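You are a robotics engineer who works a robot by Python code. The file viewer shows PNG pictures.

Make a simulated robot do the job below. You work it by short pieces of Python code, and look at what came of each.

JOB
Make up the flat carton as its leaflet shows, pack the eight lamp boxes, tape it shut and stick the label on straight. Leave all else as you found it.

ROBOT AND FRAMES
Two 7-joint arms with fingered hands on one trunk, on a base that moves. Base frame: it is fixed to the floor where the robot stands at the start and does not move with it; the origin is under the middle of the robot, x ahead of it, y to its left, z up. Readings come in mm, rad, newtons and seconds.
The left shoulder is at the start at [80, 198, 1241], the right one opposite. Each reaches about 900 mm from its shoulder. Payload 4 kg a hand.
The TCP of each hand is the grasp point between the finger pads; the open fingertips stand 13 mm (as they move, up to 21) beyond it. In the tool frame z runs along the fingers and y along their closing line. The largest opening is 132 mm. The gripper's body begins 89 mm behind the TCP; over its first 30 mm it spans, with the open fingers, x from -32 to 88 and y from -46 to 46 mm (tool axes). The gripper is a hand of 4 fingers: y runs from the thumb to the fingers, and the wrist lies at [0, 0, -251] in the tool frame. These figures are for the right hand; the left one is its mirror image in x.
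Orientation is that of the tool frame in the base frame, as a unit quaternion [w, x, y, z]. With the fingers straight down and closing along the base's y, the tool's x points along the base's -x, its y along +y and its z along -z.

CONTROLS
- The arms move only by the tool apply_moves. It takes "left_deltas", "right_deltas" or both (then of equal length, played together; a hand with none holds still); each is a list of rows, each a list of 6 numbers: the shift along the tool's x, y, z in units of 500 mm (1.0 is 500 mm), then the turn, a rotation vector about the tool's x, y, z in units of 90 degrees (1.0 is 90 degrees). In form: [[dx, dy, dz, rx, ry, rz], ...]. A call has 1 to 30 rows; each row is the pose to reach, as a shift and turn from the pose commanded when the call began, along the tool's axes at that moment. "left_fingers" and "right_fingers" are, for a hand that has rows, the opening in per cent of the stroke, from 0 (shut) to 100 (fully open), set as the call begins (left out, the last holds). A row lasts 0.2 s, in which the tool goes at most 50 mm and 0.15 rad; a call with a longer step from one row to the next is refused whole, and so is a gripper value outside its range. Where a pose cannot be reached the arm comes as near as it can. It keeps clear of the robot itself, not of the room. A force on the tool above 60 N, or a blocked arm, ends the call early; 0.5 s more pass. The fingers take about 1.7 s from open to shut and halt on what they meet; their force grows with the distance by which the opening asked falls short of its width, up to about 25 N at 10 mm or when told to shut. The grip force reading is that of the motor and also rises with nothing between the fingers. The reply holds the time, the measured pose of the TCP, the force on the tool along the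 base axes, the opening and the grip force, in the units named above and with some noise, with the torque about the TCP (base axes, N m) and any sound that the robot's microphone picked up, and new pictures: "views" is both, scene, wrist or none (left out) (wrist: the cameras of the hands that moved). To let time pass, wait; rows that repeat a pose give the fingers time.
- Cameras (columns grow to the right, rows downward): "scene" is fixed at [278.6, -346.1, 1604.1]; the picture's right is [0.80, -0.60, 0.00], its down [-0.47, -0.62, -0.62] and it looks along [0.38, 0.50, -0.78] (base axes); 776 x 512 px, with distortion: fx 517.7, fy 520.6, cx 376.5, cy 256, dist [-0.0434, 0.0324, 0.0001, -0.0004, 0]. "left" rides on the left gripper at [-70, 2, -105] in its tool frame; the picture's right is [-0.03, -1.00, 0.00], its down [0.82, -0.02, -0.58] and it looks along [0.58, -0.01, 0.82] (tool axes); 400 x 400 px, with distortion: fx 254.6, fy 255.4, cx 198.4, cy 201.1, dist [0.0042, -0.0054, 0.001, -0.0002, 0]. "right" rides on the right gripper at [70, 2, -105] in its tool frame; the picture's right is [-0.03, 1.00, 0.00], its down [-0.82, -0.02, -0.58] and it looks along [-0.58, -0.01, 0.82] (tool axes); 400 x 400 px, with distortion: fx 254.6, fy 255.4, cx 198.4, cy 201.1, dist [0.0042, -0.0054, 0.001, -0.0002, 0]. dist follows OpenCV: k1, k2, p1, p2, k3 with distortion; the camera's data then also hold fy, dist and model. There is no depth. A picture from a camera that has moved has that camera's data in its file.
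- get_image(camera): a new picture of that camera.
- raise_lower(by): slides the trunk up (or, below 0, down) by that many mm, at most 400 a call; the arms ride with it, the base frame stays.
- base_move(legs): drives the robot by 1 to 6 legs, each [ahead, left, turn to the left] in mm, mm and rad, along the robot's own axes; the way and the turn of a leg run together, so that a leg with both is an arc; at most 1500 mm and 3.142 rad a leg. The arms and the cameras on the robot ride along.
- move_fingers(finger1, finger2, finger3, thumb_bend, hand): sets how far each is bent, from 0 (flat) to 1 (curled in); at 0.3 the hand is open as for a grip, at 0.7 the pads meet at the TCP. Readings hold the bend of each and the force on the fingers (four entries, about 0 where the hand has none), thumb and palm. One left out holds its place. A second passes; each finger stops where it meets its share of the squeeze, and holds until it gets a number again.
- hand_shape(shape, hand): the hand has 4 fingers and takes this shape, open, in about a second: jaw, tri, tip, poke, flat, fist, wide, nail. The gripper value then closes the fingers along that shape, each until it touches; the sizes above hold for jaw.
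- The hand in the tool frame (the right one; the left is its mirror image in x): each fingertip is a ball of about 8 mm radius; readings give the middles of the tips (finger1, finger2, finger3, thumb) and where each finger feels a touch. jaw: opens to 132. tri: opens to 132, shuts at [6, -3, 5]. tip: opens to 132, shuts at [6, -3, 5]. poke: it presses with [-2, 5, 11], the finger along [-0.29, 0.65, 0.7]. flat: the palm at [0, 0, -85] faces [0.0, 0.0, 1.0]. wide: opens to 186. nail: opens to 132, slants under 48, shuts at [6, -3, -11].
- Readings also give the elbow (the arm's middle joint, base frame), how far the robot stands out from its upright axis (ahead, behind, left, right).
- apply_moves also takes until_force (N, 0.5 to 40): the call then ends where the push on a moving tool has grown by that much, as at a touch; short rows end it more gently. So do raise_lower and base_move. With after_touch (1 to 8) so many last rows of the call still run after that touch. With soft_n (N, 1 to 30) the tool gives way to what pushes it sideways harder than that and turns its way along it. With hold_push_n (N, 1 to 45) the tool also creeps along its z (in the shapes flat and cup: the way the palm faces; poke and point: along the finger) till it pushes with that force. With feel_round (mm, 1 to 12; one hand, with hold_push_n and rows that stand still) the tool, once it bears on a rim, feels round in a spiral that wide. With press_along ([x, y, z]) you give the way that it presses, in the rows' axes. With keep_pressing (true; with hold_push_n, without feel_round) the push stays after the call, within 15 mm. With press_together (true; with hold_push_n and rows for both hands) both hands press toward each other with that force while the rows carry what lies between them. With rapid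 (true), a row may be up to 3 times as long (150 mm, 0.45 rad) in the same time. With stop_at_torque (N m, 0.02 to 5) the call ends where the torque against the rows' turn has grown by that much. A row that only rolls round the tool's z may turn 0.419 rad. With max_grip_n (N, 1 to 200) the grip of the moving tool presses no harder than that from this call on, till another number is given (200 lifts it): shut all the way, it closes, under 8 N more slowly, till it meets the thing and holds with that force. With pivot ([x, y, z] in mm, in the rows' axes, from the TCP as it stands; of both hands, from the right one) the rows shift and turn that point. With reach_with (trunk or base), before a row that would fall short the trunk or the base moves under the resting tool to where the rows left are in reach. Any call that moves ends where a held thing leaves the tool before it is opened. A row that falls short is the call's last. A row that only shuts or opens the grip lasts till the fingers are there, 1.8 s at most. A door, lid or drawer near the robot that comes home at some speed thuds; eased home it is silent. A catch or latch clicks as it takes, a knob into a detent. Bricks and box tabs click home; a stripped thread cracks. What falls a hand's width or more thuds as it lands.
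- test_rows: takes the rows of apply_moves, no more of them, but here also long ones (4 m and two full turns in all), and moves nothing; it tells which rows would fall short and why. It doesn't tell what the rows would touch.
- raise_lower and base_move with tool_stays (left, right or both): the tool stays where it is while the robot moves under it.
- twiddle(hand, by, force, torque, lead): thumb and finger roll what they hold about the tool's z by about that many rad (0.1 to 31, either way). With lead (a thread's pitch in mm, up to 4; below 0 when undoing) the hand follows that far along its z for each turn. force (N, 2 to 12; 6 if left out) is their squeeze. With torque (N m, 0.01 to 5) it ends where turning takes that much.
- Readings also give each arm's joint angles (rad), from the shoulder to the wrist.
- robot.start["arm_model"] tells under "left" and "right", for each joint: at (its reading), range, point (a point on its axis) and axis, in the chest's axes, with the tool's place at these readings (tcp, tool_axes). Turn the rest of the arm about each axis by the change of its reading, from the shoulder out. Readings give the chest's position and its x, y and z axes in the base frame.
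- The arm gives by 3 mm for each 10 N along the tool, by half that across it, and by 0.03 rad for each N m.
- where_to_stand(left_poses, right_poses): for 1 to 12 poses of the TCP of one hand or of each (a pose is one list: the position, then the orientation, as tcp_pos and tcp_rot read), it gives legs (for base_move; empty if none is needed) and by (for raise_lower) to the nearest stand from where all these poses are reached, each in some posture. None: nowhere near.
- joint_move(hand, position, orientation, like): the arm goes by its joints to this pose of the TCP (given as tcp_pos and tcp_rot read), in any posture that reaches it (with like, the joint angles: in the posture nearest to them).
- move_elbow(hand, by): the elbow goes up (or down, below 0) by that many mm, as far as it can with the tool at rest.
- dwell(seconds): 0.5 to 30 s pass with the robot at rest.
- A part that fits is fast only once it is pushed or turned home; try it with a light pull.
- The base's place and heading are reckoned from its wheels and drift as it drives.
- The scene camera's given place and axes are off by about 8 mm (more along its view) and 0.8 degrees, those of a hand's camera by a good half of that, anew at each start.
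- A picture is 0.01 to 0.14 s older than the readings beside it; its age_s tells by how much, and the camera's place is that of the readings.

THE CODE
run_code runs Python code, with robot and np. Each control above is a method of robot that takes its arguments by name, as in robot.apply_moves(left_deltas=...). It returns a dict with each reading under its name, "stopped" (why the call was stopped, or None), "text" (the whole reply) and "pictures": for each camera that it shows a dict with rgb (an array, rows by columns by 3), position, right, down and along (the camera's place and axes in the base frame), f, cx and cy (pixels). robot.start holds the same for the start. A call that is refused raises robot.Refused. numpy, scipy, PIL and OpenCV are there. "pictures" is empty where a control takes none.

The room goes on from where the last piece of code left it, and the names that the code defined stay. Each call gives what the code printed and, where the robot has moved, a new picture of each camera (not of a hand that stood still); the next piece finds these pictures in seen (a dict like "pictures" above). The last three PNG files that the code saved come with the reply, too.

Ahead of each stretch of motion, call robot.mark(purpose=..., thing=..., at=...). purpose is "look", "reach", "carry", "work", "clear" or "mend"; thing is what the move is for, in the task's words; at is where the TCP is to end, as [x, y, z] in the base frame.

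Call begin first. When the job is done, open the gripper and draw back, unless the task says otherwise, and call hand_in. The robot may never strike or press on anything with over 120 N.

Request:
begin()

```text
The code runs in /workdir/runs/start0.
time_s: 0.0
left_tcp_pos: [413.1, 335.4, 898.8]
left_tcp_rot: [0.0, 0.0, 1.0, 0.0]
left_contact_force: [0.6, 0.1, 0.3]
left_moment: [0.01, 0.0, 0.04]
left_opening: 131.9
left_grasp_force: 0.0
left_shape: jaw
left_bend: [0.3, 0.3, 0.3, 0.3]
left_finger forces: [0.0, 0.1, 0.1, 0.0, 0.0, 0.0]
left_fingertips: [[-17.7, 74.4, 5.2], [18.1, 74.2, 4.4], [18.4, -74.1, 4.8], [-17.4, -74.1, 5.0]]
left_joint angles: [0.393, -0.604, 1.66, 0.962, 1.161, -2.712, 2.339]
left_elbow: [142.6, 222.5, 1051.6]
right_tcp_pos: [304.6, -91.6, 899.0]
right_tcp_rot: [0.0, 0.0, 1.0, 0.0]
right_contact_force: [0.0, -0.5, 0.4]
right_moment: [-0.01, 0.02, 0.02]
right_opening: 132.0
right_grasp_force: 0.1
right_shape: jaw
right_bend: [0.3, 0.3, 0.3, 0.3]
right_finger forces: [0.1, 0.0, 0.0, 0.0, 0.1, 0.0]
right_fingertips: [[17.1, 73.6, 4.5], [-17.3, 74.1, 5.0], [-18.4, -74.4, 4.7], [18.6, -74.2, 5.3]]
right_joint angles: [-0.438, -1.129, 1.63, 1.56, 1.847, 2.861, 0.716]
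right_elbow: [43.8, -215.9, 1039.5]
trunk travel left (down, up): [-650.0, 190.0]
robot x, y, heading: [0.5, 3.0, -0.001]
stands out: [508.0, 275.0, 419.0, 336.0]
chest position: [0.9, 0.2, 1240.2]
chest axes: [[1.0, 0.0, -0.0009], [0.0, 1.0, -0.0003], [0.0009, 0.0003, 1.0]]
at 0 s; pictures: scene, right, left
```

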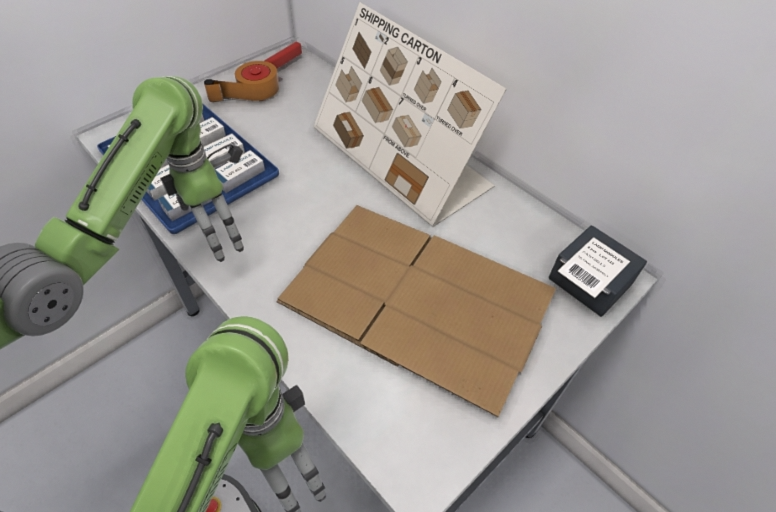

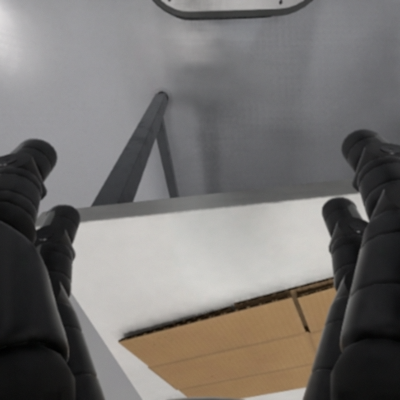

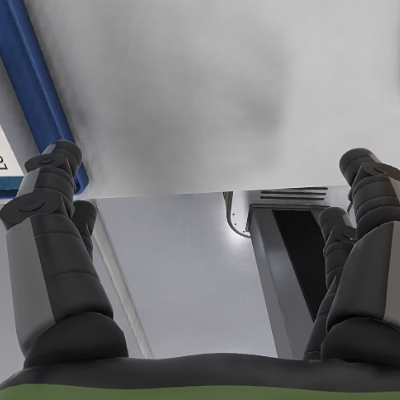

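```python
import cv2, os
from PIL import Image
print(os.getcwd())
print(robot.start.keys())
S=robot.start['pictures']
for k,v in S.items():
    print(k,{a:(b if a!='rgb' else b.shape) for a,b in v.items()})
print(robot.start['arm_model'])
def crop(img,x0,y0,x1,y1,s,name):
    im=Image.fromarray(img[y0:y1,x0:x1]).resize((int((x1-x0)*s),int((y1-y0)*s)),Image.BICUBIC)
    im.save(name)
sc=S['scene']['rgb']
crop(sc,300,0,520,230,5,'a.png')
crop(sc,60,20,320,250,4,'b.png')
crop(sc,260,180,680,430,3,'c.png')
```

```text
/workdir/runs/start0
dict_keys(['stopped', 'text', 'time_s', 'left_tcp_pos', 'left_tcp_rot', 'left_contact_force', 'left_moment', 'left_opening', 'left_grasp_force', 'left_shape', 'left_bend', 'left_finger forces', 'left_fingertips', 'left_joint angles', 'left_elbow', 'right_tcp_pos', 'right_tcp_rot', 'right_contact_force', 'right_moment', 'right_opening', 'right_grasp_force', 'right_shape', 'right_bend', 'right_finger forces', 'right_fingertips', 'right_joint angles', 'right_elbow', 'trunk travel left (down, up)', 'robot x, y, heading', 'stands out', 'chest position', 'chest axes', 'pictures', 'arm_model'])
scene {'position': array([ 278.6, -346.1, 1604.1]), 'right': array([ 0.7986, -0.6019,  0.    ]), 'down': array([-0.4702, -0.6239, -0.6242]), 'along': array([ 0.3757,  0.4985, -0.7812]), 'f': 517.7, 'cx': 376.5, 'cy': 256.0, 'fy': 520.6, 'dist': array([-0.0434,  0.0324,  0.0001, -0.0004,  0.    ]), 'model': 'radial', 'age_s': 0.139, 'rgb': (512, 776, 3)}
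right {'position': array([ 234.1,  -89.5, 1003.6]), 'right': array([0.0258, 0.9997, 0.001 ]), 'down': array([ 0.8172, -0.0217,  0.5759]), 'along': array([ 0.5759, -0.0141, -0.8174]), 'f': 254.6, 'cx': 198.4, 'cy': 201.1, 'fy': 255.4, 'dist': array([ 0.0042, -0.0054,  0.001 , -0.0002,  0.    ]), 'model': 'radial', 'age_s': 0.106, 'rgb': (400, 400, 3)}
left {'position': array([ 482.5,  336. , 1002.4]), 'right': array([ 0.0246, -0.9997, -0.001 ]), 'down': array([-0.8154, -0.0206,  0.5785]), 'along': array([-0.5784, -0.0134, -0.8157]), 'f': 254.6, 'cx': 198.4, 'cy': 201.1, 'fy': 255.4, 'dist': array([ 0.0042, -0.0054,  0.001 , -0.0002,  0.    ]), 'model': 'radial', 'age_s': 0.125, 'rgb': (400, 400, 3)}
{'left': {'at': [0.3927, -0.60441, 1.65998, 0.9622, 1.15995, -2.71294, 2.33822], 'range': [[-1.8675, 1.8675], [-1.15192, 2.16421], [-0.45379, 1.65806], [0.03491, 2.56563], [-2.86234, 2.86234], [-2.86234, 2.86234], [-3.00197, 3.00197]], 'point': [[78.7, 197.1, 100.3], [78.8, 197.1, 0.3], [-9.2, 160.6, -138.0], [142.3, 223.4, -189.2], [238.0, 263.0, -179.4], [410.7, 334.6, -89.5], [410.8, 334.6, -159.5]], 'axis': [[-0.0009, -0.0003, 1.0], [0.3827, -0.9239, 0.0], [0.3827, -0.9239, 0.0], [0.3827, -0.9239, 0.0], [-0.8327, -0.3449, -0.4332], [-0.6019, -0.6236, 0.4989], [-0.0013, -0.0009, 1.0]], 'slides': [False, False, False, False, False, False, False], 'tcp': [411.1, 334.8, -340.9], 'tool_axes': [[-1.0, 0.0001, -0.0013], [0.0001, 1.0, 0.0009], [0.0013, 0.0009, -1.0]]}, 'right': {'at': [-0.4386, -1.1287, 1.62926, 1.56015, 1.84708, 2.86007, 0.71489], 'range': [[-1.8675, 1.8675], [-1.15192, 2.16421], [-0.45379, 1.65806], [0.03491, 2.56563], [-2.86234, 2.86234], [-2.86234, 2.86234], [-3.00197, 3.00197]], 'point': [[78.7, -198.0, 100.2], [78.8, -198.0, 0.1], [-58.5, -262.4, -71.9], [43.2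, -214.7, -201.8], [136.5, -170.9, -187.5], [302.2, -93.2, -89.7], [302.3, -93.2, -159.7]], 'axis': [[0.0009, 0.0003, -1.0], [0.4246, -0.9054, 0.0001], [0.4246, -0.9054, 0.0001], [0.4246, -0.9054, 0.0001], [0.7985, 0.3745, 0.4714], [0.6546, 0.5679, -0.499], [0.0012, 0.0007, -1.0]], 'slides': [False, False, False, False, False, False, False], 'tcp': [302.5, -93.0, -341.1], 'tool_axes': [[-1.0, 0.0001, -0.0012], [0.0001, 1.0, 0.0007], [0.0012, 0.0007, -1.0]]}}
at 0 s; pictures: a.png, b.png, c.png
```

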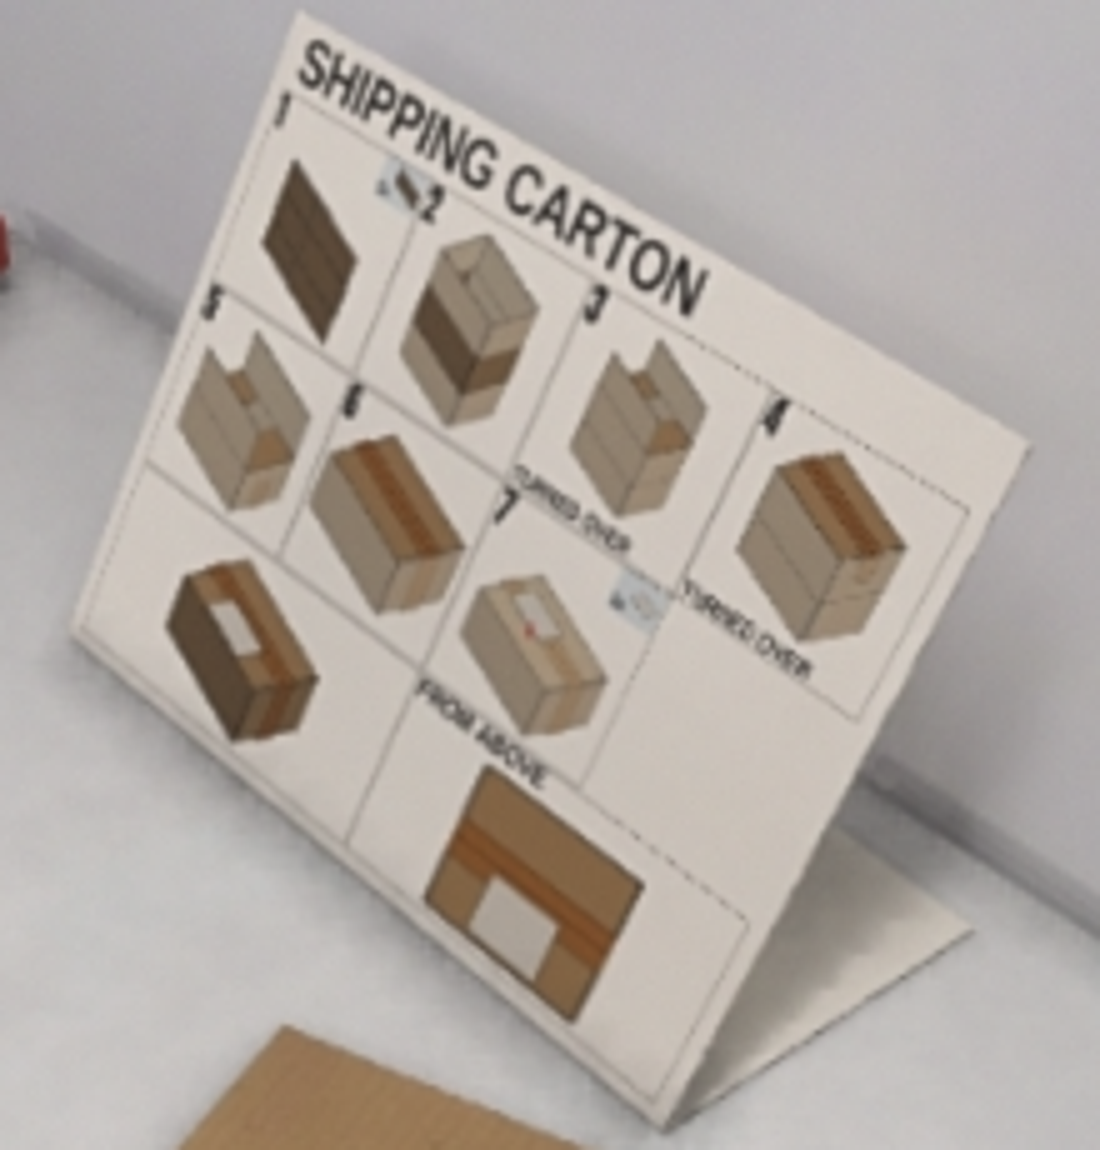

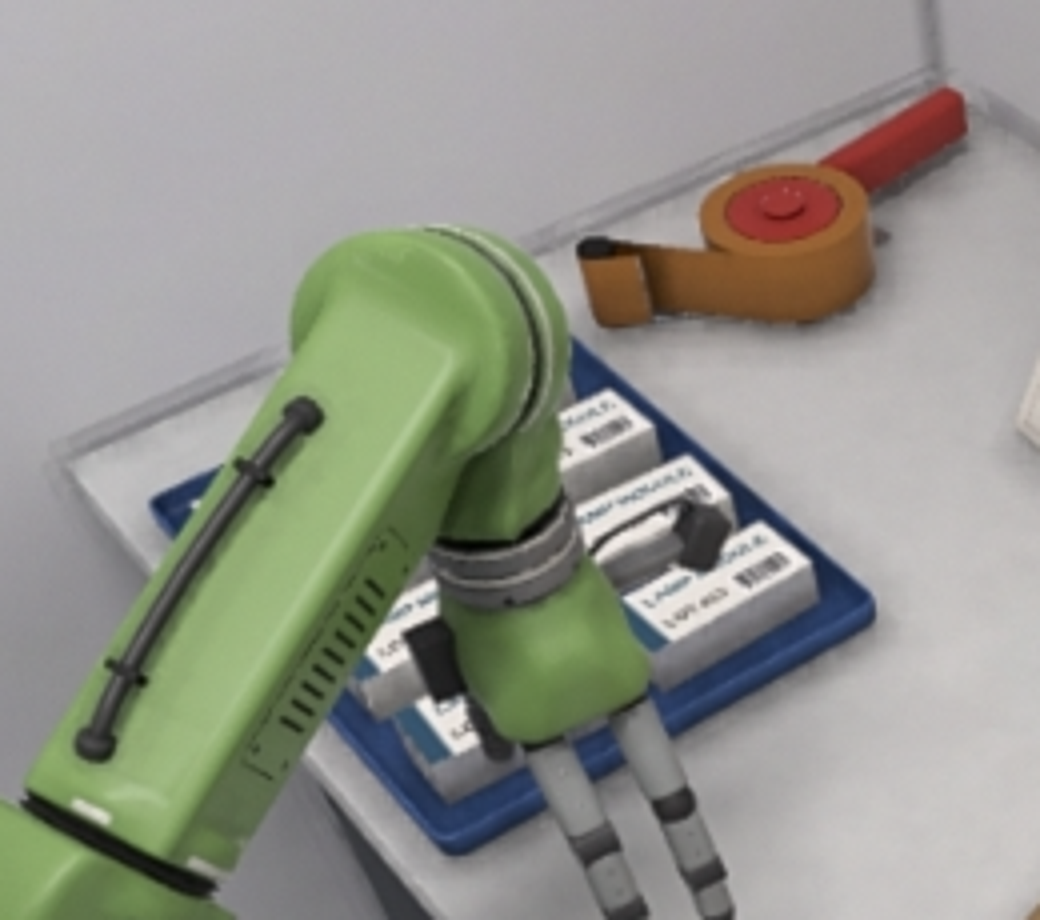

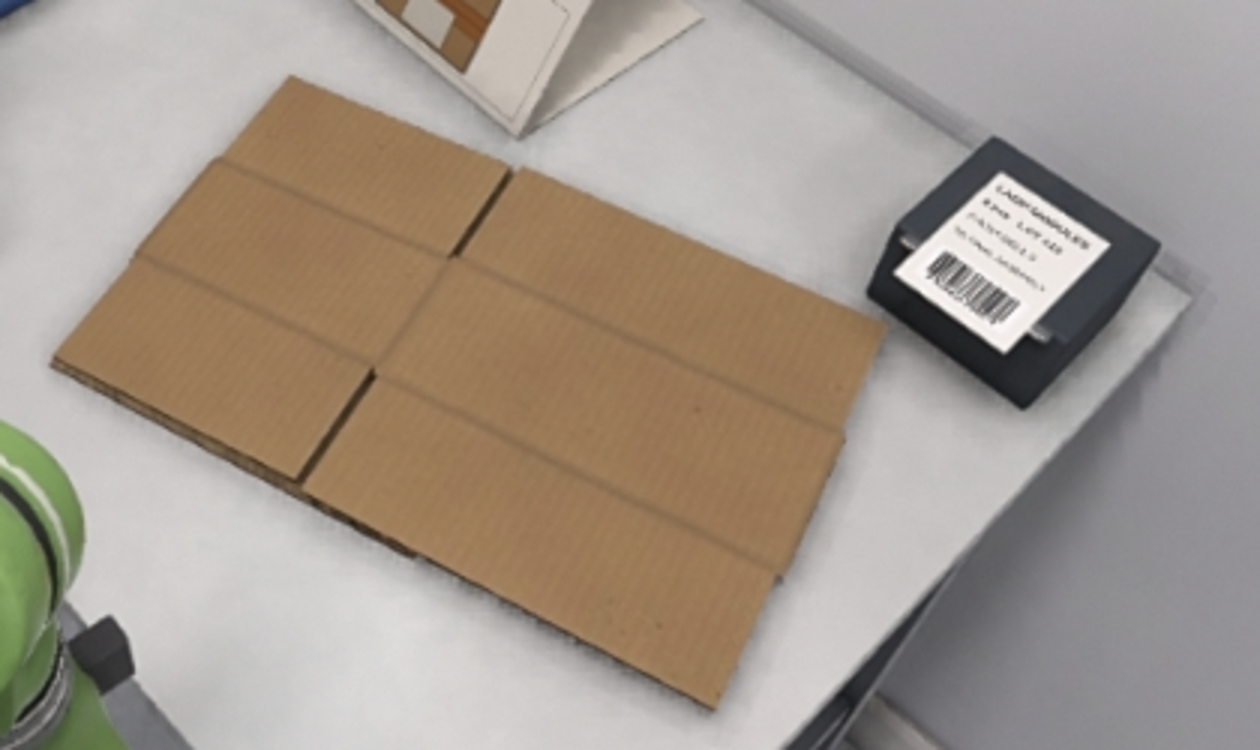

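```python
from scipy.spatial.transform import Rotation as Rot
def Kmat(c): return np.array([[c['f'],0,c['cx']],[0,c.get('fy',c['f']),c['cy']],[0,0,1.]])
def ray(c,u,v):
    p=cv2.undistortPoints(np.array([[[u,v]]],float),Kmat(c),np.array(c['dist'],float))[0,0]
    d=p[0]*np.array(c['right'])+p[1]*np.array(c['down'])+np.array(c['along'])
    return np.array(c['position'],float),d/np.linalg.norm(d)
def onz(c,u,v,z):
    o,d=ray(c,u,v); return o+d*(z-o[2])/d[2]
def onplane(c,u,v,p0,n):
    o,d=ray(c,u,v); n=np.array(n,float); return o+d*np.dot(np.array(p0)-o,n)/np.dot(d,n)
def proj(c,P):
    P=np.atleast_2d(np.array(P,float))-np.array(c['position'])
    Q=np.stack([P@np.array(c['right']),P@np.array(c['down']),P@np.array(c['along'])],1)
    uv,_=cv2.projectPoints(Q,np.zeros(3),np.zeros(3),Kmat(c),np.array(c['dist'],float))
    return uv[:,0,:]
def tri(obs):
    A=np.zeros((3,3));b=np.zeros(3);rs=[]
    for c,u,v in obs:
        o,d=ray(c,u,v);M=np.eye(3)-np.outer(d,d);A+=M;b+=M@o;rs.append((o,M))
    p=np.linalg.solve(A,b)
    return p,[round(float(np.linalg.norm(M@(p-o))),1) for o,M in rs]
def avg(cam,n=8):
    ims=[]
    for i in range(n):
        r=robot.get_image(camera=cam); p=r['pictures'][cam]; ims.append(p['rgb'].astype(float))
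    p=dict(p); p['rgb']=np.clip(np.mean(ims,0),0,255).astype(np.uint8); return p
np.set_printoptions(precision=1,suppress=True,linewidth=160)
sc0=avg('scene',12); r0=avg('right',6); l0=avg('left',6)
src=np.float32([[360,2],[506,88.5],[433,226],[314.5,127.5]])
H=cv2.getPerspectiveTransform(src,np.float32([[0,0],[1300,0],[1300,1100],[0,1100]]))
Image.fromarray(cv2.warpPerspective(sc0['rgb'],H,(1300,1100),flags=cv2.INTER_LANCZOS4)).save('a.png')
crop(r0['rgb'],60,180,400,400,4,'b.png')
print(tri([(sc0,498,416.5),(r0,120,341)]))
print(tri([(sc0,360.5,340.5),(r0,293,294)]))
print(tri([(sc0,384.5,303.5),(r0,308,331)]))
```

```text
(array([ 617.5, -214.7,  813.8]), [0.7, 0.7])
(array([528.1,  29.1, 801.8]), [2.4, 2.4])
(array([605.9,  62.1, 809.3]), [1.5, 1.5])
at 0 s; pictures: a.png, b.png
```

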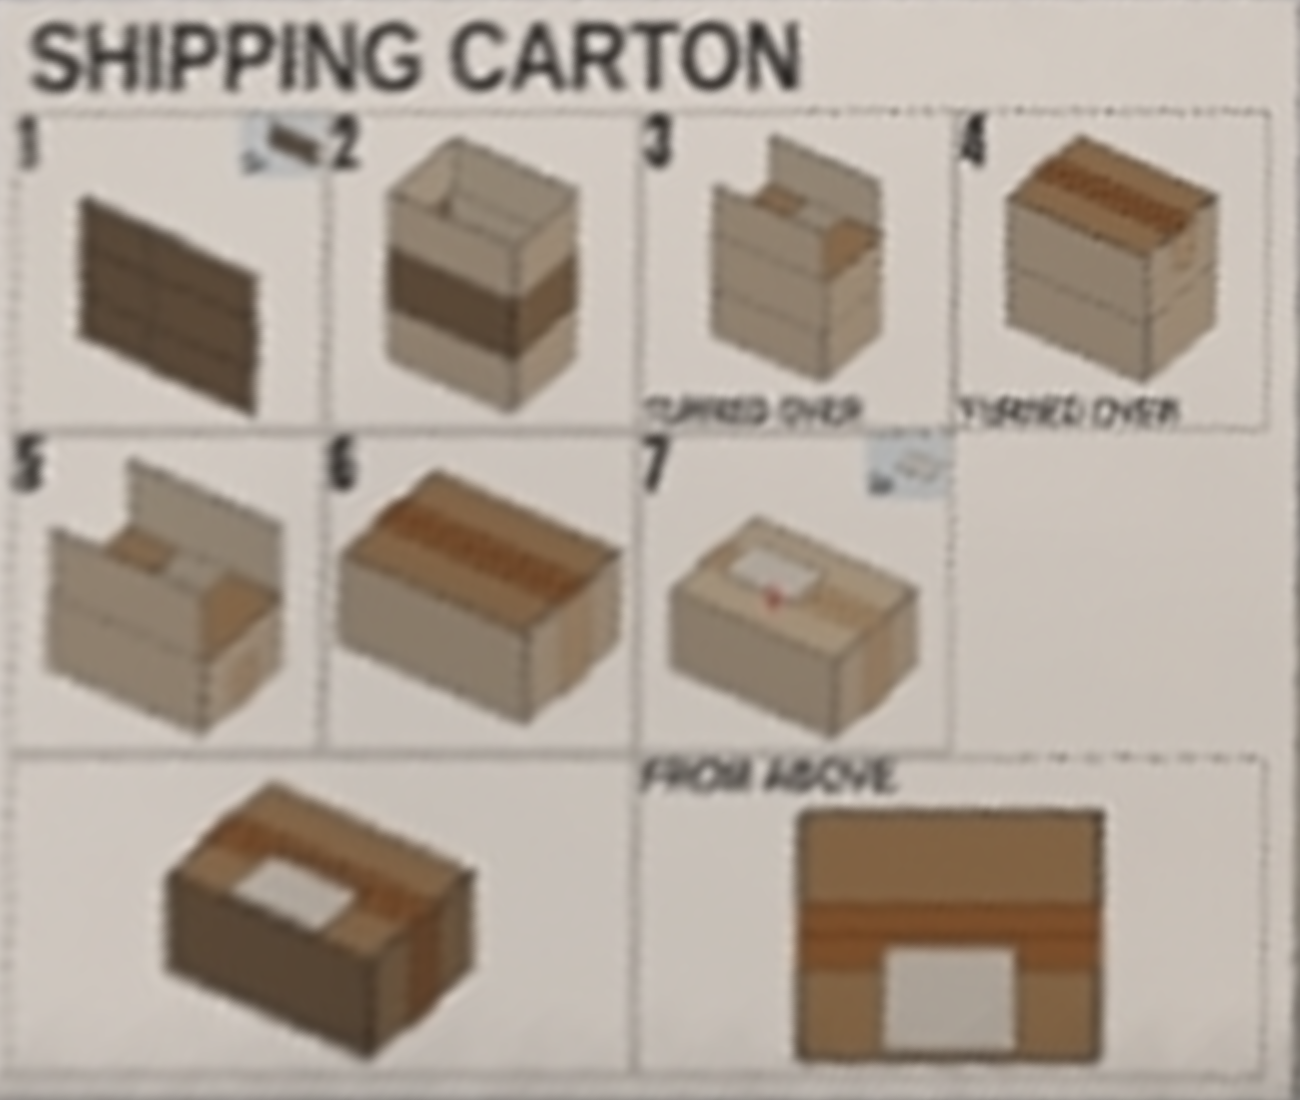

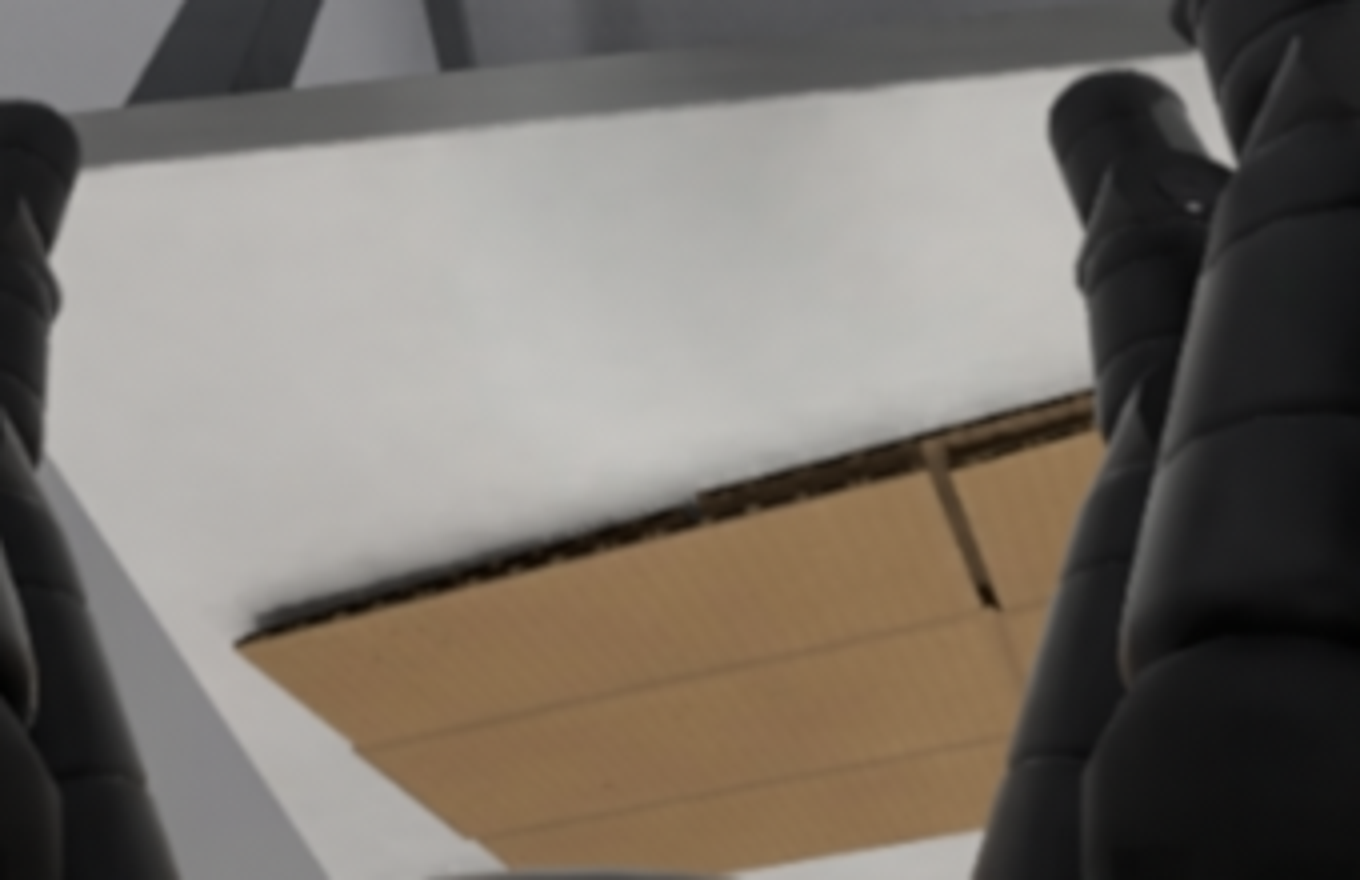

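```python
def topdown(c,z,x0,x1,y0,y1,s,name=None,grid=50):
    # image: up=+x, left=+y
    W=int((y1-y0)*s);Hh=int((x1-x0)*s)
    yy,xx=np.meshgrid(y1-np.arange(W)/s,x1-np.arange(Hh)/s)
    P=np.stack([xx.ravel(),yy.ravel(),np.full(xx.size,z)],1)
    Pq=P-np.array(c['position'])
    X=Pq@np.array(c['right']);Y=Pq@np.array(c['down']);Z=Pq@np.array(c['along'])
    x=X/Z;y=Y/Z;k1,k2,p1,p2,k3=c['dist'];r2=x*x+y*y;f=1+k1*r2+k2*r2*r2
    u=c['f']*(x*f+2*p1*x*y+p2*(r2+2*x*x))+c['cx'];v=c['fy']*(y*f+p1*(r2+2*y*y)+2*p2*x*y)+c['cy']
    u[Z<=0]=-9;u[r2>2]=-9
    im=cv2.remap(c['rgb'],u.reshape(Hh,W).astype(np.float32),v.reshape(Hh,W).astype(np.float32),cv2.INTER_CUBIC)
    im=np.ascontiguousarray(im)
    if grid:
        ov=im.copy()
        for gx in range(int(np.ceil(x0/grid)*grid),int(x1)+1,grid):
            r=int((x1-gx)*s);cv2.line(ov,(0,r),(W,r),(0,255,255),1);cv2.putText(im,str(gx),(2,r-2),0,0.45,(255,0,0),1);cv2.putText(ov,str(gx),(2,r-2),0,0.45,(255,0,0),1)
        for gy in range(int(np.ceil(y0/grid)*grid),int(y1)+1,grid):
            q=int((y1-gy)*s);cv2.line(ov,(q,0),(q,Hh),(0,255,255),1);cv2.putText(im,str(gy),(q+2,12),0,0.45,(255,0,0),1);cv2.putText(ov,str(gy),(q+2,12),0,0.45,(255,0,0),1)
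        im=cv2.addWeighted(ov,0.3,im,0.7,0)
    if name: Image.fromarray(im).save(name)
    return im
topdown(sc0,795,350,1150,-400,1000,1.0,'a.png',100)
for n,(u,v) in dict(NL=(277,299.5),NR=(498,416),FR=(555,288),FL=(357,205),s1=(360.5,339),s1b=(384.5,303.5),s2=(431.5,235.5),s2b=(411.5,265),cL1=(305,265),cL2=(332.5,232),cR1=(520.5,372.5),cR2=(541.5,324)).items():
    print(n,onz(sc0,u,v,806))
# table near edge from right cam & left cam
for z in (770,780,790,800,810):
    print(z,onz(r0,85,220,z),onz(r0,350,194.5,z),onz(l0,100,198.5,z),onz(l0,330,186,z),onz(sc0,75,135,z),onz(sc0,300,405,z),onz(sc0,385,505,z))
```

```text
NL [453.5 192.2 806. ]
NR [ 621.8 -212.2  806. ]
FR [ 885.6 -101.4  806. ]
FL [712.8 299.4 806. ]
s1 [528.6  32.2 806. ]
s1b [607.2  65.5 806. ]
s2 [784.  138.2 806. ]
s2b [703.4 104.4 806. ]
cL1 [537.8 229.2 806. ]
cL2 [628.1 267.5 806. ]
cR1 [ 705.8 -181.7  806. ]
cR2 [ 805.5 -139.2  806. ]
770 [ 422.3 -228.2  770. ] [394.1  73.8 770. ] [318.5 441.5 770. ] [341.2 191.5 770. ] [299.4 968.6 770. ] [384.7   8.6 770. ] [ 403.6 -201.5  770. ]
780 [ 414.2 -222.3  780. ] [387.3  66.8 780. ] [325.6 437.  780. ] [347.2 197.7 780. ] [299.1 952.9 780. ] [383.4   4.4 780. ] [ 402.1 -203.2  780. ]
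790 [ 406.2 -216.4  790. ] [380.4  59.8 790. ] [332.6 432.4 790. ] [353.3 204.  790. ] [298.9 937.1 790. ] [382.1   0.1 790. ] [ 400.6 -205.   790. ]
800 [ 398.1 -210.4  800. ] [373.6  52.8 800. ] [339.7 427.9 800. ] [359.4 210.2 800. ] [298.6 921.3 800. ] [380.8  -4.1 800. ] [ 399.1 -206.7  800. ]
810 [ 390.1 -204.5  810. ] [366.7  45.8 810. ] [346.7 423.4 810. ] [365.5 216.4 810. ] [298.4 905.6 810. ] [379.6  -8.4 810. ] [ 397.6 -208.4  810. ]
at 0 s; pictures: a.png
```

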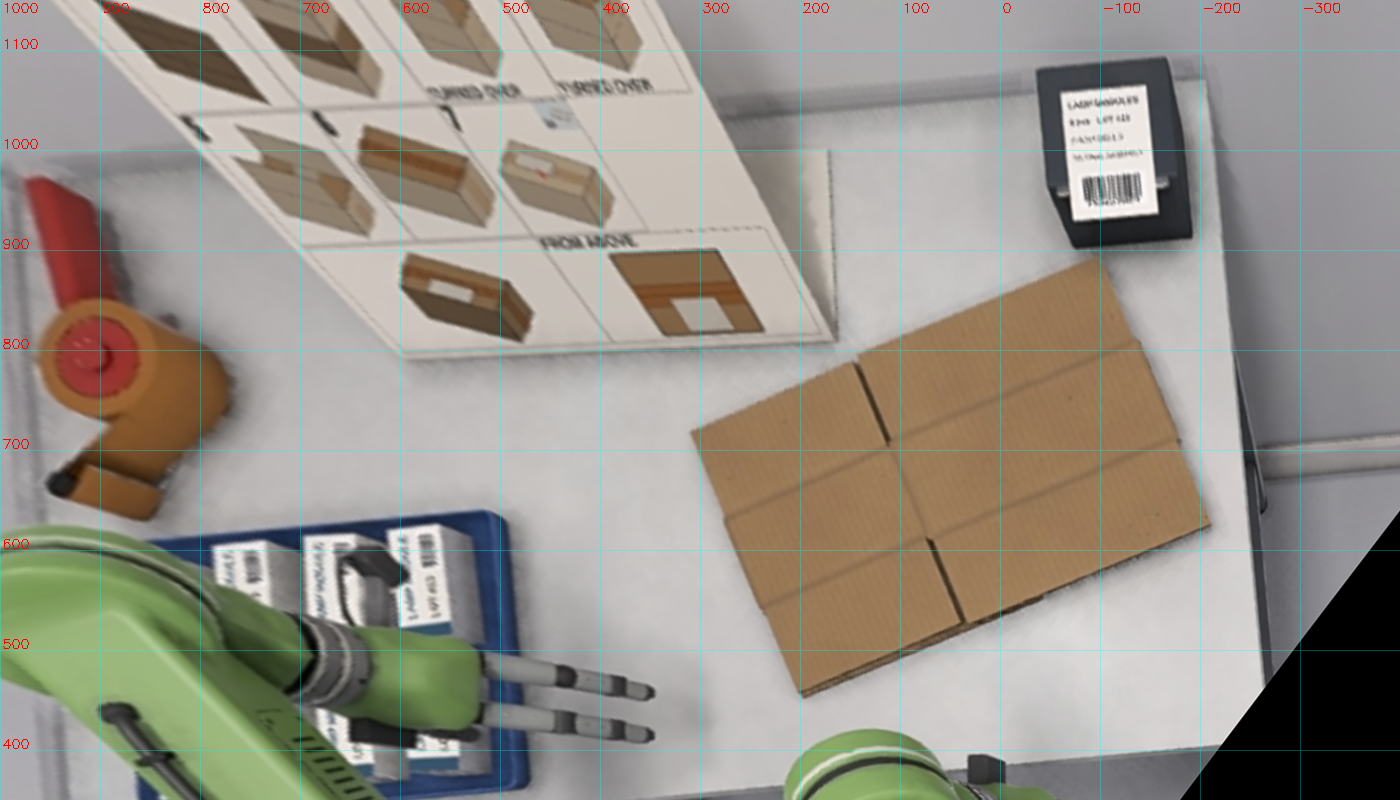

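```python
sc0=avg('scene',30)
im=Image.fromarray(sc0['rgb'][30:115,195:315]).resize((1200,850),Image.LANCZOS); im.save('a.png')
topdown(sc0,848,280,1000,420,950,1.8,'b.png',50)
topdown(sc0,806,420,920,-260,340,2.2,'c.png',50)
```

```text
at 0 s; pictures: a.png, b.png, c.png
```

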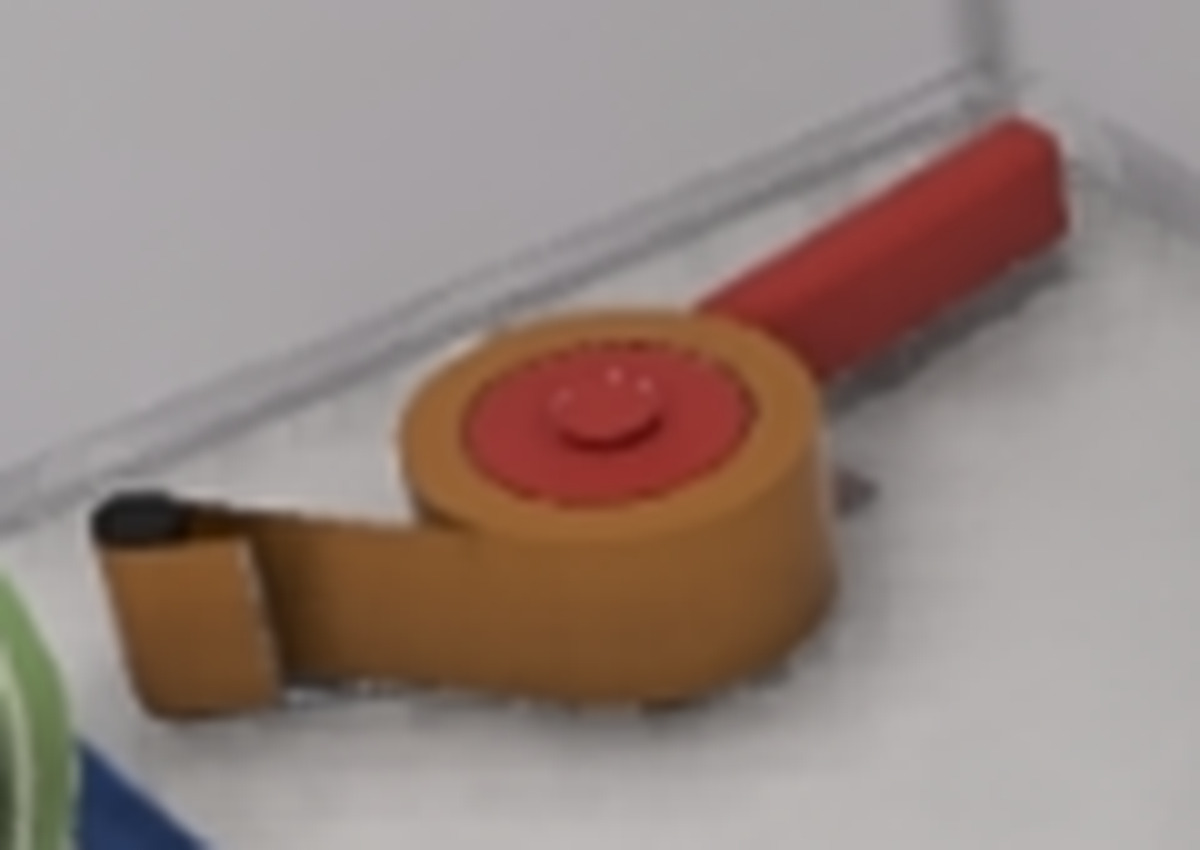

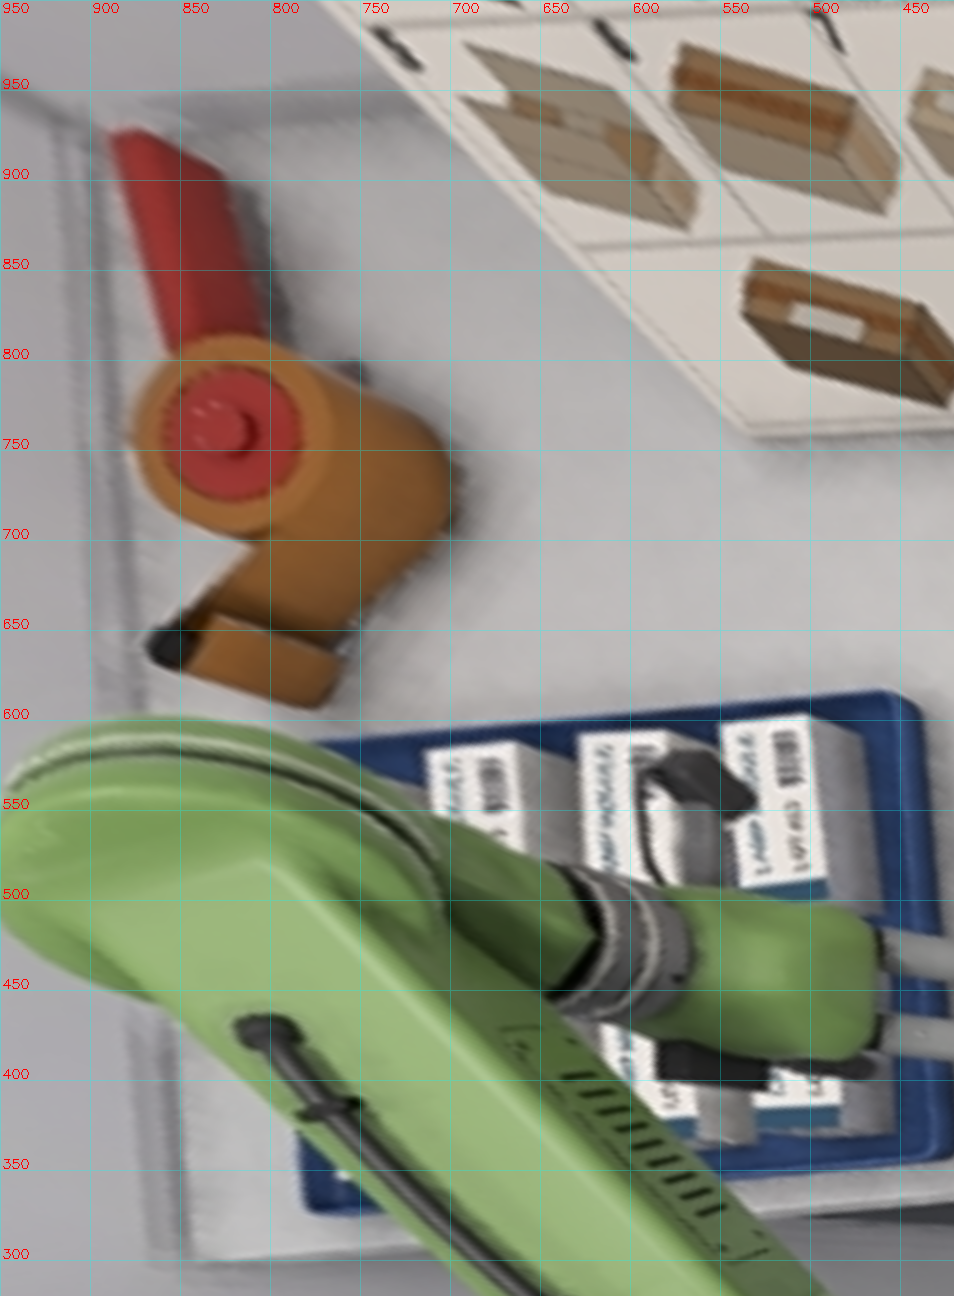

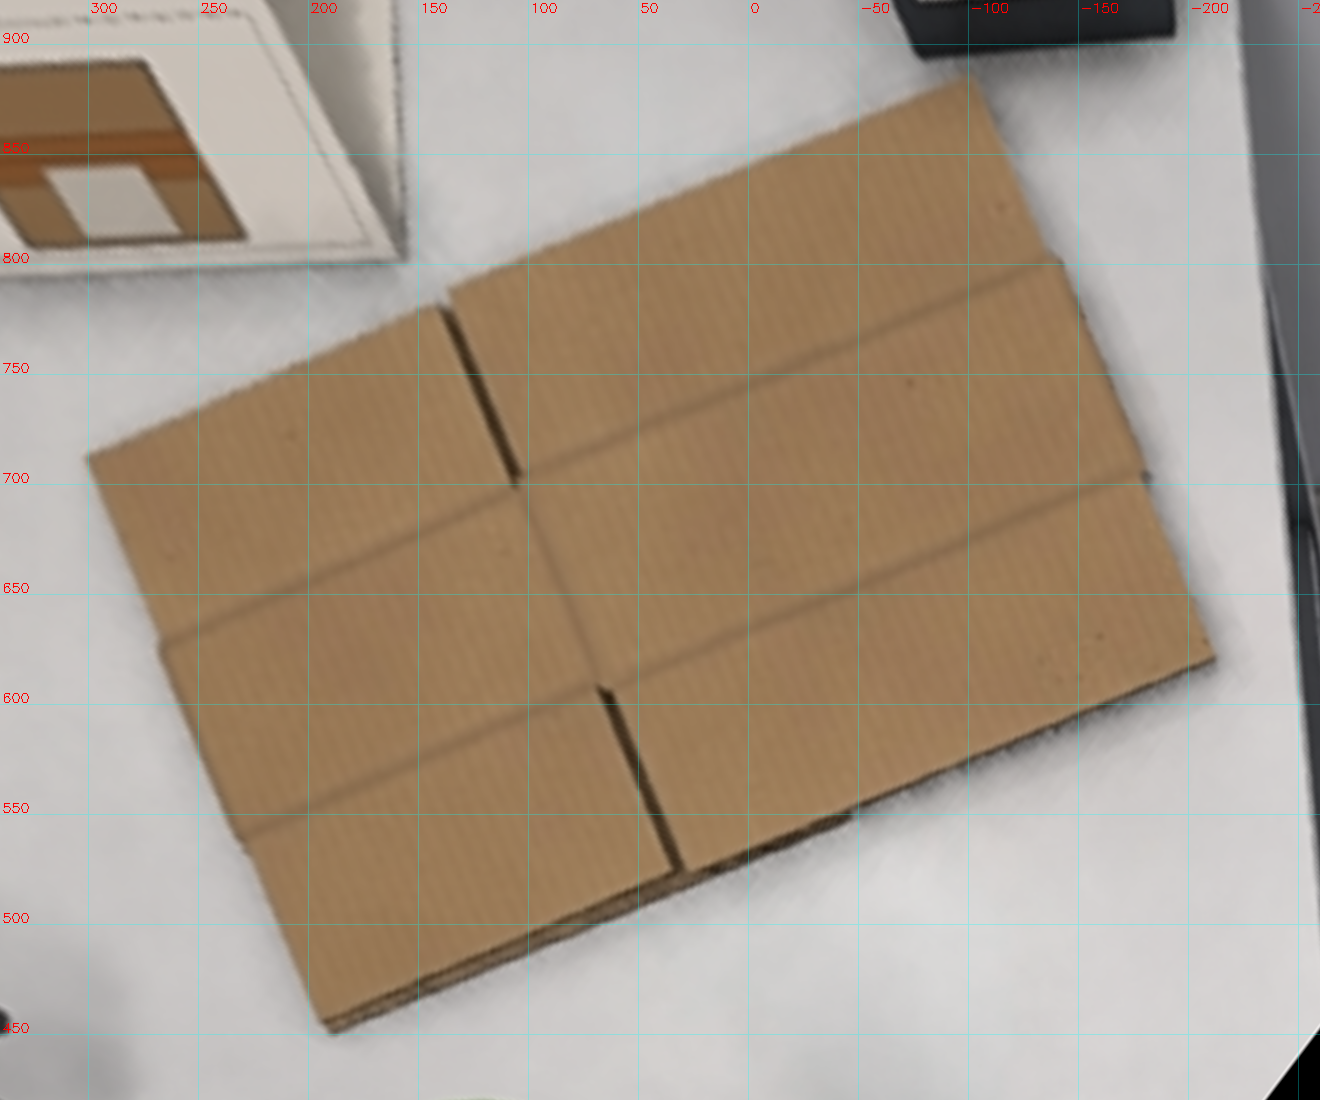

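```python
from scipy.optimize import least_squares
AM=robot.start['arm_model']
def q2R(q): return Rot.from_quat([q[1],q[2],q[3],q[0]]).as_matrix()
def R2q(R):
    q=Rot.from_matrix(R).as_quat(); return [float(q[3]),float(q[0]),float(q[1]),float(q[2])]
def rv(v): return Rot.from_rotvec(np.array(v,float)).as_matrix()
def Rz(d): return rv([0,0,np.radians(d)])
def Ra(ax,d): ax=np.array(ax,float); return rv(ax/np.linalg.norm(ax)*np.radians(d))
def unit(v): v=np.array(v,float); return v/np.linalg.norm(v)
def fk(h,q):
    m=AM[h];R=np.eye(3);t=np.zeros(3);pts=[]
    for i in range(7):
        p=np.array(m['point'][i]);a=np.array(m['axis'][i]);pts.append(R@p+t)
        Ri=rv(a/np.linalg.norm(a)*(q[i]-m['at'][i]));t=R@(p-Ri@p)+t;R=R@Ri
    return R@np.array(m['tcp'])+t,R@np.array(m['tool_axes']).T,np.array(pts)
def frame(z,y=None,x=None):
    z=unit(z)
    if y is not None:
        y=np.array(y,float);y=unit(y-z*(y@z));x=np.cross(y,z)
    else:
        x=np.array(x,float);x=unit(x-z*(x@z));y=np.cross(z,x)
    return np.stack([x,y,z],1)
ST={'r':robot.start}
def upd(r):
    ST['r']={**ST['r'],**{k:v for k,v in r.items() if v is not None or k=='stopped'}}; return r
def meas(h): r=ST['r']; return np.array(r[h+'_tcp_pos'],float),q2R(r[h+'_tcp_rot'])
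def chest(): r=ST['r']; return np.array(r['chest position'],float),np.array(r['chest axes'],float).T
def ik(h,p,R,q0,ch=None,w=2.0):
    cp,cR=ch if ch is not None else chest()
    pl=cR.T@(np.array(p)-cp);Rl=cR.T@R
    rg=np.array(AM[h]['range']);q0=np.clip(np.array(q0,float),rg[:,0]+1e-3,rg[:,1]-1e-3)
    def f(q):
        a,b,_=fk(h,q);return np.r_[a-pl,200*Rot.from_matrix(b@Rl.T).as_rotvec(),w*(q-q0)]
    s=least_squares(f,q0,bounds=(rg[:,0],rg[:,1]),max_nfev=60)
    e=f(s.x);return s.x,float(np.linalg.norm(e[:3])),float(np.linalg.norm(e[3:6])/200)
for h in('left','right'):
    p,R,pts=fk(h,robot.start[h+'_joint angles']);print(h,p+chest()[0],np.linalg.norm(np.diff(pts,axis=0),axis=1))
print('right leg foot',onz(r0,163,95,0),'left leg foot',onz(sc0,193,315,0),'far right foot',onz(sc0,531,437,0))
print('base rim',[onz(sc0,u,v,250) for u,v in[(224,476),(245,488),(260,511)]])
print('base rim r',[onz(r0,u,v,200) for u,v in[(155,2),(185,19),(285,15),(315,0)]])
r=robot.get_image(camera='left');print(r.keys());print(r['text'][:600])
```

```text
left [412.3 334.8 899.4] [100.  167.9 171.8 104.  207.4  70. ]
right [303.4 -92.8 899.3] [100.1 167.9 171.7 104.1 207.5  70. ]
right leg foot [ 455.  -226.3    0. ] left leg foot [349.5 861.9   0. ] far right foot [1002.5 -187.7    0. ]
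base rim [array([198.3, 185.7, 250. ]), array([227.2, 128.5, 250. ]), array([231.1,  59.7, 250. ])]
base rim r [array([ 191.8, -195.8,  200. ]), array([ 228.3, -123. ,  200. ]), array([226.3, 132.8, 200. ]), array([197.6, 202.4, 200. ])]
dict_keys(['stopped', 'text', 'taken', 'pictures'])
taken
at 0 s; pictures: none, as the robot has not moved
```

```python
from scipy.spatial.transform import Slerp
from scipy.interpolate import PchipInterpolator
CMD={}
def sync(*hs):
    for h in hs or ('left','right'): CMD[h]=meas(h)
CMD['left']=(meas('left')[0],meas('left')[1]);CMD['right']=meas('right')
def rang(Ra_,Rb): return float(np.linalg.norm(Rot.from_matrix(Ra_.T@Rb).as_rotvec()))
def densify(paths,step=35,astep=0.13,smooth=False):
    # paths: {hand:[(p,R),...]} equal length waypoints; starts from CMD
    hs=list(paths);n=len(paths[hs[0]])
    W={h:[CMD[h]]+[(np.array(p,float),R) for p,R in paths[h]] for h in hs}
    T=[0.]
    for i in range(n):
        c=max(max(np.linalg.norm(W[h][i+1][0]-W[h][i][0])/step,rang(W[h][i][1],W[h][i+1][1])/astep) for h in hs)
        T.append(T[-1]+(max(c,1e-3) if smooth else max(1,int(np.ceil(c-1e-6)))))
    T=np.array(T);N=int(np.ceil(T[-1]-1e-6))
    while True:
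        ts=np.linspace(0,T[-1],N+1)[1:];out={};ok=True
        for h in hs:
            P=np.array([w[0] for w in W[h]])
            pp=PchipInterpolator(T,P)(ts) if smooth and n>1 else np.stack([np.interp(ts,T,P[:,k]) for k in range(3)],1)
            RR=Slerp(T,Rot.from_matrix([w[1] for w in W[h]]))(np.clip(ts,0,T[-1])).as_matrix()
            out[h]=list(zip(pp,RR))
            if np.linalg.norm(np.diff(np.vstack([P[0],pp]),axis=0),axis=1).max()>49: ok=False
        if ok: return out
        N+=1
def mkrows(start,poses):
    p0,R0=start;rows=[];prev=np.zeros(3)
    for p,R in poses:
        v=Rot.from_matrix(R0.T@R).as_rotvec();a=np.linalg.norm(v)
        if a>1e-6:
            v2=v*(a-2*np.pi)/a
            if np.linalg.norm(v2-prev)<np.linalg.norm(v-prev): v=v2
        prev=v
        rows.append([float(x) for x in np.r_[R0.T@(p-p0)/500,v/(np.pi/2)]])
    return rows
def show(hs=('left','right')):
    r=ST['r']
    for h in hs:
        p,R=meas(h)
        print(h,'p',p,'err',p-CMD[h][0],'z',np.round(R[:,2]*100),'x',np.round(R[:,0]*100),'F',r[h+'_contact_force'],'M',r[h+'_moment'],'open',r[h+'_opening'],'ff',r[h+'_finger forces'],'q',[round(x,2) for x in r[h+'_joint angles']])
    print('t',r['time_s'],'stopped',r['stopped'])
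def run(dense,lf=None,rf=None,hold=0,quiet=False,**kw):
    hs=list(dense);dense={h:list(dense[h])+[dense[h][-1]]*hold for h in hs};N=len(dense[hs[0]]);i=0
    nc=int(np.ceil(N/30));sz=int(np.ceil(N/nc))
    while i<N:
        a={h+'_deltas':mkrows(CMD[h],dense[h][i:i+sz]) for h in hs}
        if i==0:
            if lf is not None:a['left_fingers']=lf
            if rf is not None:a['right_fingers']=rf
        r=upd(robot.apply_moves(**a,**kw))
        if r['stopped']:
            sync(*hs);print('STOP:',r['stopped']);break
        for h in hs: CMD[h]=dense[h][min(i+sz,N)-1]
        if 'hold_push_n' in kw or 'soft_n' in kw: sync(*hs)
        i+=sz
    for l in r['text'].split('\n'):
        if ':' not in l or not (l.startswith('left_') or l.startswith('right_') or l.split(':')[0] in('time_s','trunk travel left (down, up)','robot x, y, heading','stands out','chest position','chest axes')):
            if l.strip():print('>>',l)
    if not quiet: show(hs)
    return r
def go(left=None,right=None,step=35,astep=0.13,smooth=False,**kw):
    paths={}
    if left is not None: paths['left']=left
    if right is not None: paths['right']=right
    return run(densify(paths,step,astep,smooth),**kw)
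def test(left=None,right=None,**kw):
    a={}
    if left is not None:a['left_deltas']=mkrows(CMD['left'],[(np.array(p,float),R) for p,R in left])
    if right is not None:a['right_deltas']=mkrows(CMD['right'],[(np.array(p,float),R) for p,R in right])
    r=robot.test_rows(**a);print(r['text'][:900]);return r
def mark(purpose,thing,at): robot.mark(purpose=purpose,thing=thing,at=[float(x) for x in at])
def drive(legs,**kw):
    r=upd(robot.base_move(legs=legs,**kw));sync();print(r['robot x, y, heading'],r['stopped']);return r
mark('reach','flat carton',[572,273,810])
r=drive([[115,75,0.087]])
print(r['text'])
```

```text
[110.2, 84.0, 0.089] None
time_s: 1.8
left_tcp_pos: [495.6, 450.3, 897.0]
left_tcp_rot: [-0.002, -0.043, 0.999, -0.001]
left_contact_force: [-0.3, 0.0, -0.3]
left_moment: [-0.03, 0.0, -0.02]
left_opening: 131.9
left_grasp_force: 0.1
left_shape: jaw
left_bend: [0.3, 0.3, 0.3, 0.3]
left_finger forces: [0.1, 0.1, 0.0, 0.0, 0.0, 0.0]
left_fingertips: [[-17.7, 74.4, 5.2], [18.1, 74.2, 4.4], [18.4, -74.1, 4.8], [-17.4, -74.1, 5.0]]
left_joint angles: [0.391, -0.602, 1.662, 0.958, 1.161, -2.714, 2.339]
left_elbow: [235.4, 314.9, 1051.6]
right_tcp_pos: [424.8, 15.5, 898.8]
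right_tcp_rot: [-0.002, -0.044, 0.999, -0.001]
right_contact_force: [0.6, 0.6, -0.2]
right_moment: [0.0, -0.01, 0.01]
right_opening: 132.0
right_grasp_force: 0.0
right_shape: jaw
right_bend: [0.3, 0.3, 0.3, 0.3]
right_finger forces: [0.0, 0.0, 0.0, 0.0, 0.2, 0.0]
right_fingertips: [[17.1, 73.6, 4.5], [-17.3, 74.1, 5.0], [-18.4, -74.4, 4.7], [18.6, -74.2, 5.3]]
right_joint angles: [-0.438, -1.127, 1.632, 1.557, 1.847, 2.861, 0.714]
right_elbow: [174.8, -129.6, 1040.4]
trunk travel left (down, up): [-650.0, 190.0]
robot x, y, heading: [110.2, 84.0, 0.089]
stands out: [510.0, 275.0, 419.0, 334.0]
chest position: [115.4, 82.1, 1241.6]
chest axes: [[0.9962, 0.0869, -0.0026], [-0.0869, 0.9962, -0.0015], [0.0025, 0.0017, 1.0]]
at 2 s; pictures: scene, right, left
```

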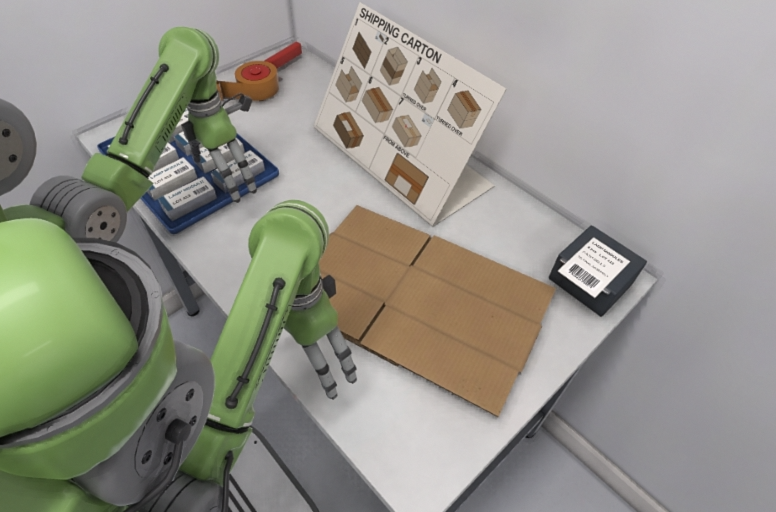

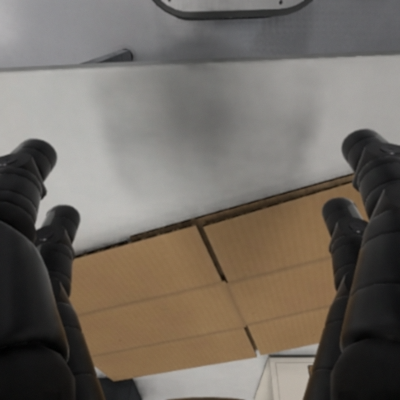

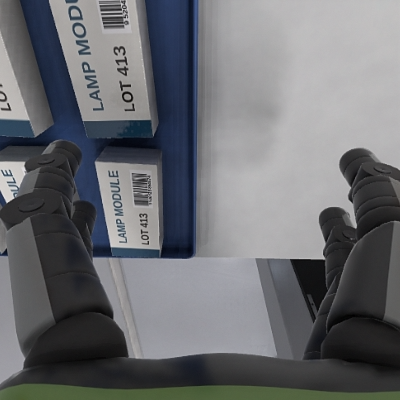

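```python
def tips(h):
    p,R=meas(h);return np.array([p+R@np.array(t) for t in ST['r'][h+'_fingertips']])
def overlay(c,pts,box,s,name,lines=None):
    x0,y0,x1,y1=box
    im=np.array(Image.fromarray(c['rgb'][y0:y1,x0:x1]).resize((int((x1-x0)*s),int((y1-y0)*s)),Image.BICUBIC))
    f=lambda uv:(int((uv[0]-x0+.5)*s),int((uv[1]-y0+.5)*s))
    if pts is not None and len(pts):
        for uv in proj(c,pts): cv2.circle(im,f(uv),3,(255,0,255),-1)
    for L in lines or []:
        uv=proj(c,L)
        for a,b in zip(uv[:-1],uv[1:]): cv2.line(im,f(a),f(b),(0,255,255),1)
    # ticks
    st=10 if s>=5 else (20 if s>=2.5 else 50)
    for u in range((x0//st+1)*st,x1,st):
        q=f((u,y0))[0];cv2.line(im,(q,0),(q,8),(255,0,0),1);cv2.putText(im,str(u),(q-12,20),0,0.4,(255,0,0),1)
    for v in range((y0//st+1)*st,y1,st):
        q=f((x0,v))[1];cv2.line(im,(0,q),(8,q),(255,0,0),1);cv2.putText(im,str(v),(10,q+4),0,0.4,(255,0,0),1)
    Image.fromarray(im).save(name)
sc1=avg('scene',10);r1=avg('right',8);l1=avg('left',6)
overlay(sc1,np.vstack([tips('left'),tips('right')]),(130,110,410,410),4,'a.png')
overlay(r1,tips('right'),(40,140,400,400),3.5,'b.png')
overlay(l1,tips('left'),(0,0,240,280),4,'c.png')
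```

```text
at 2 s; pictures: a.png, b.png, c.png
```

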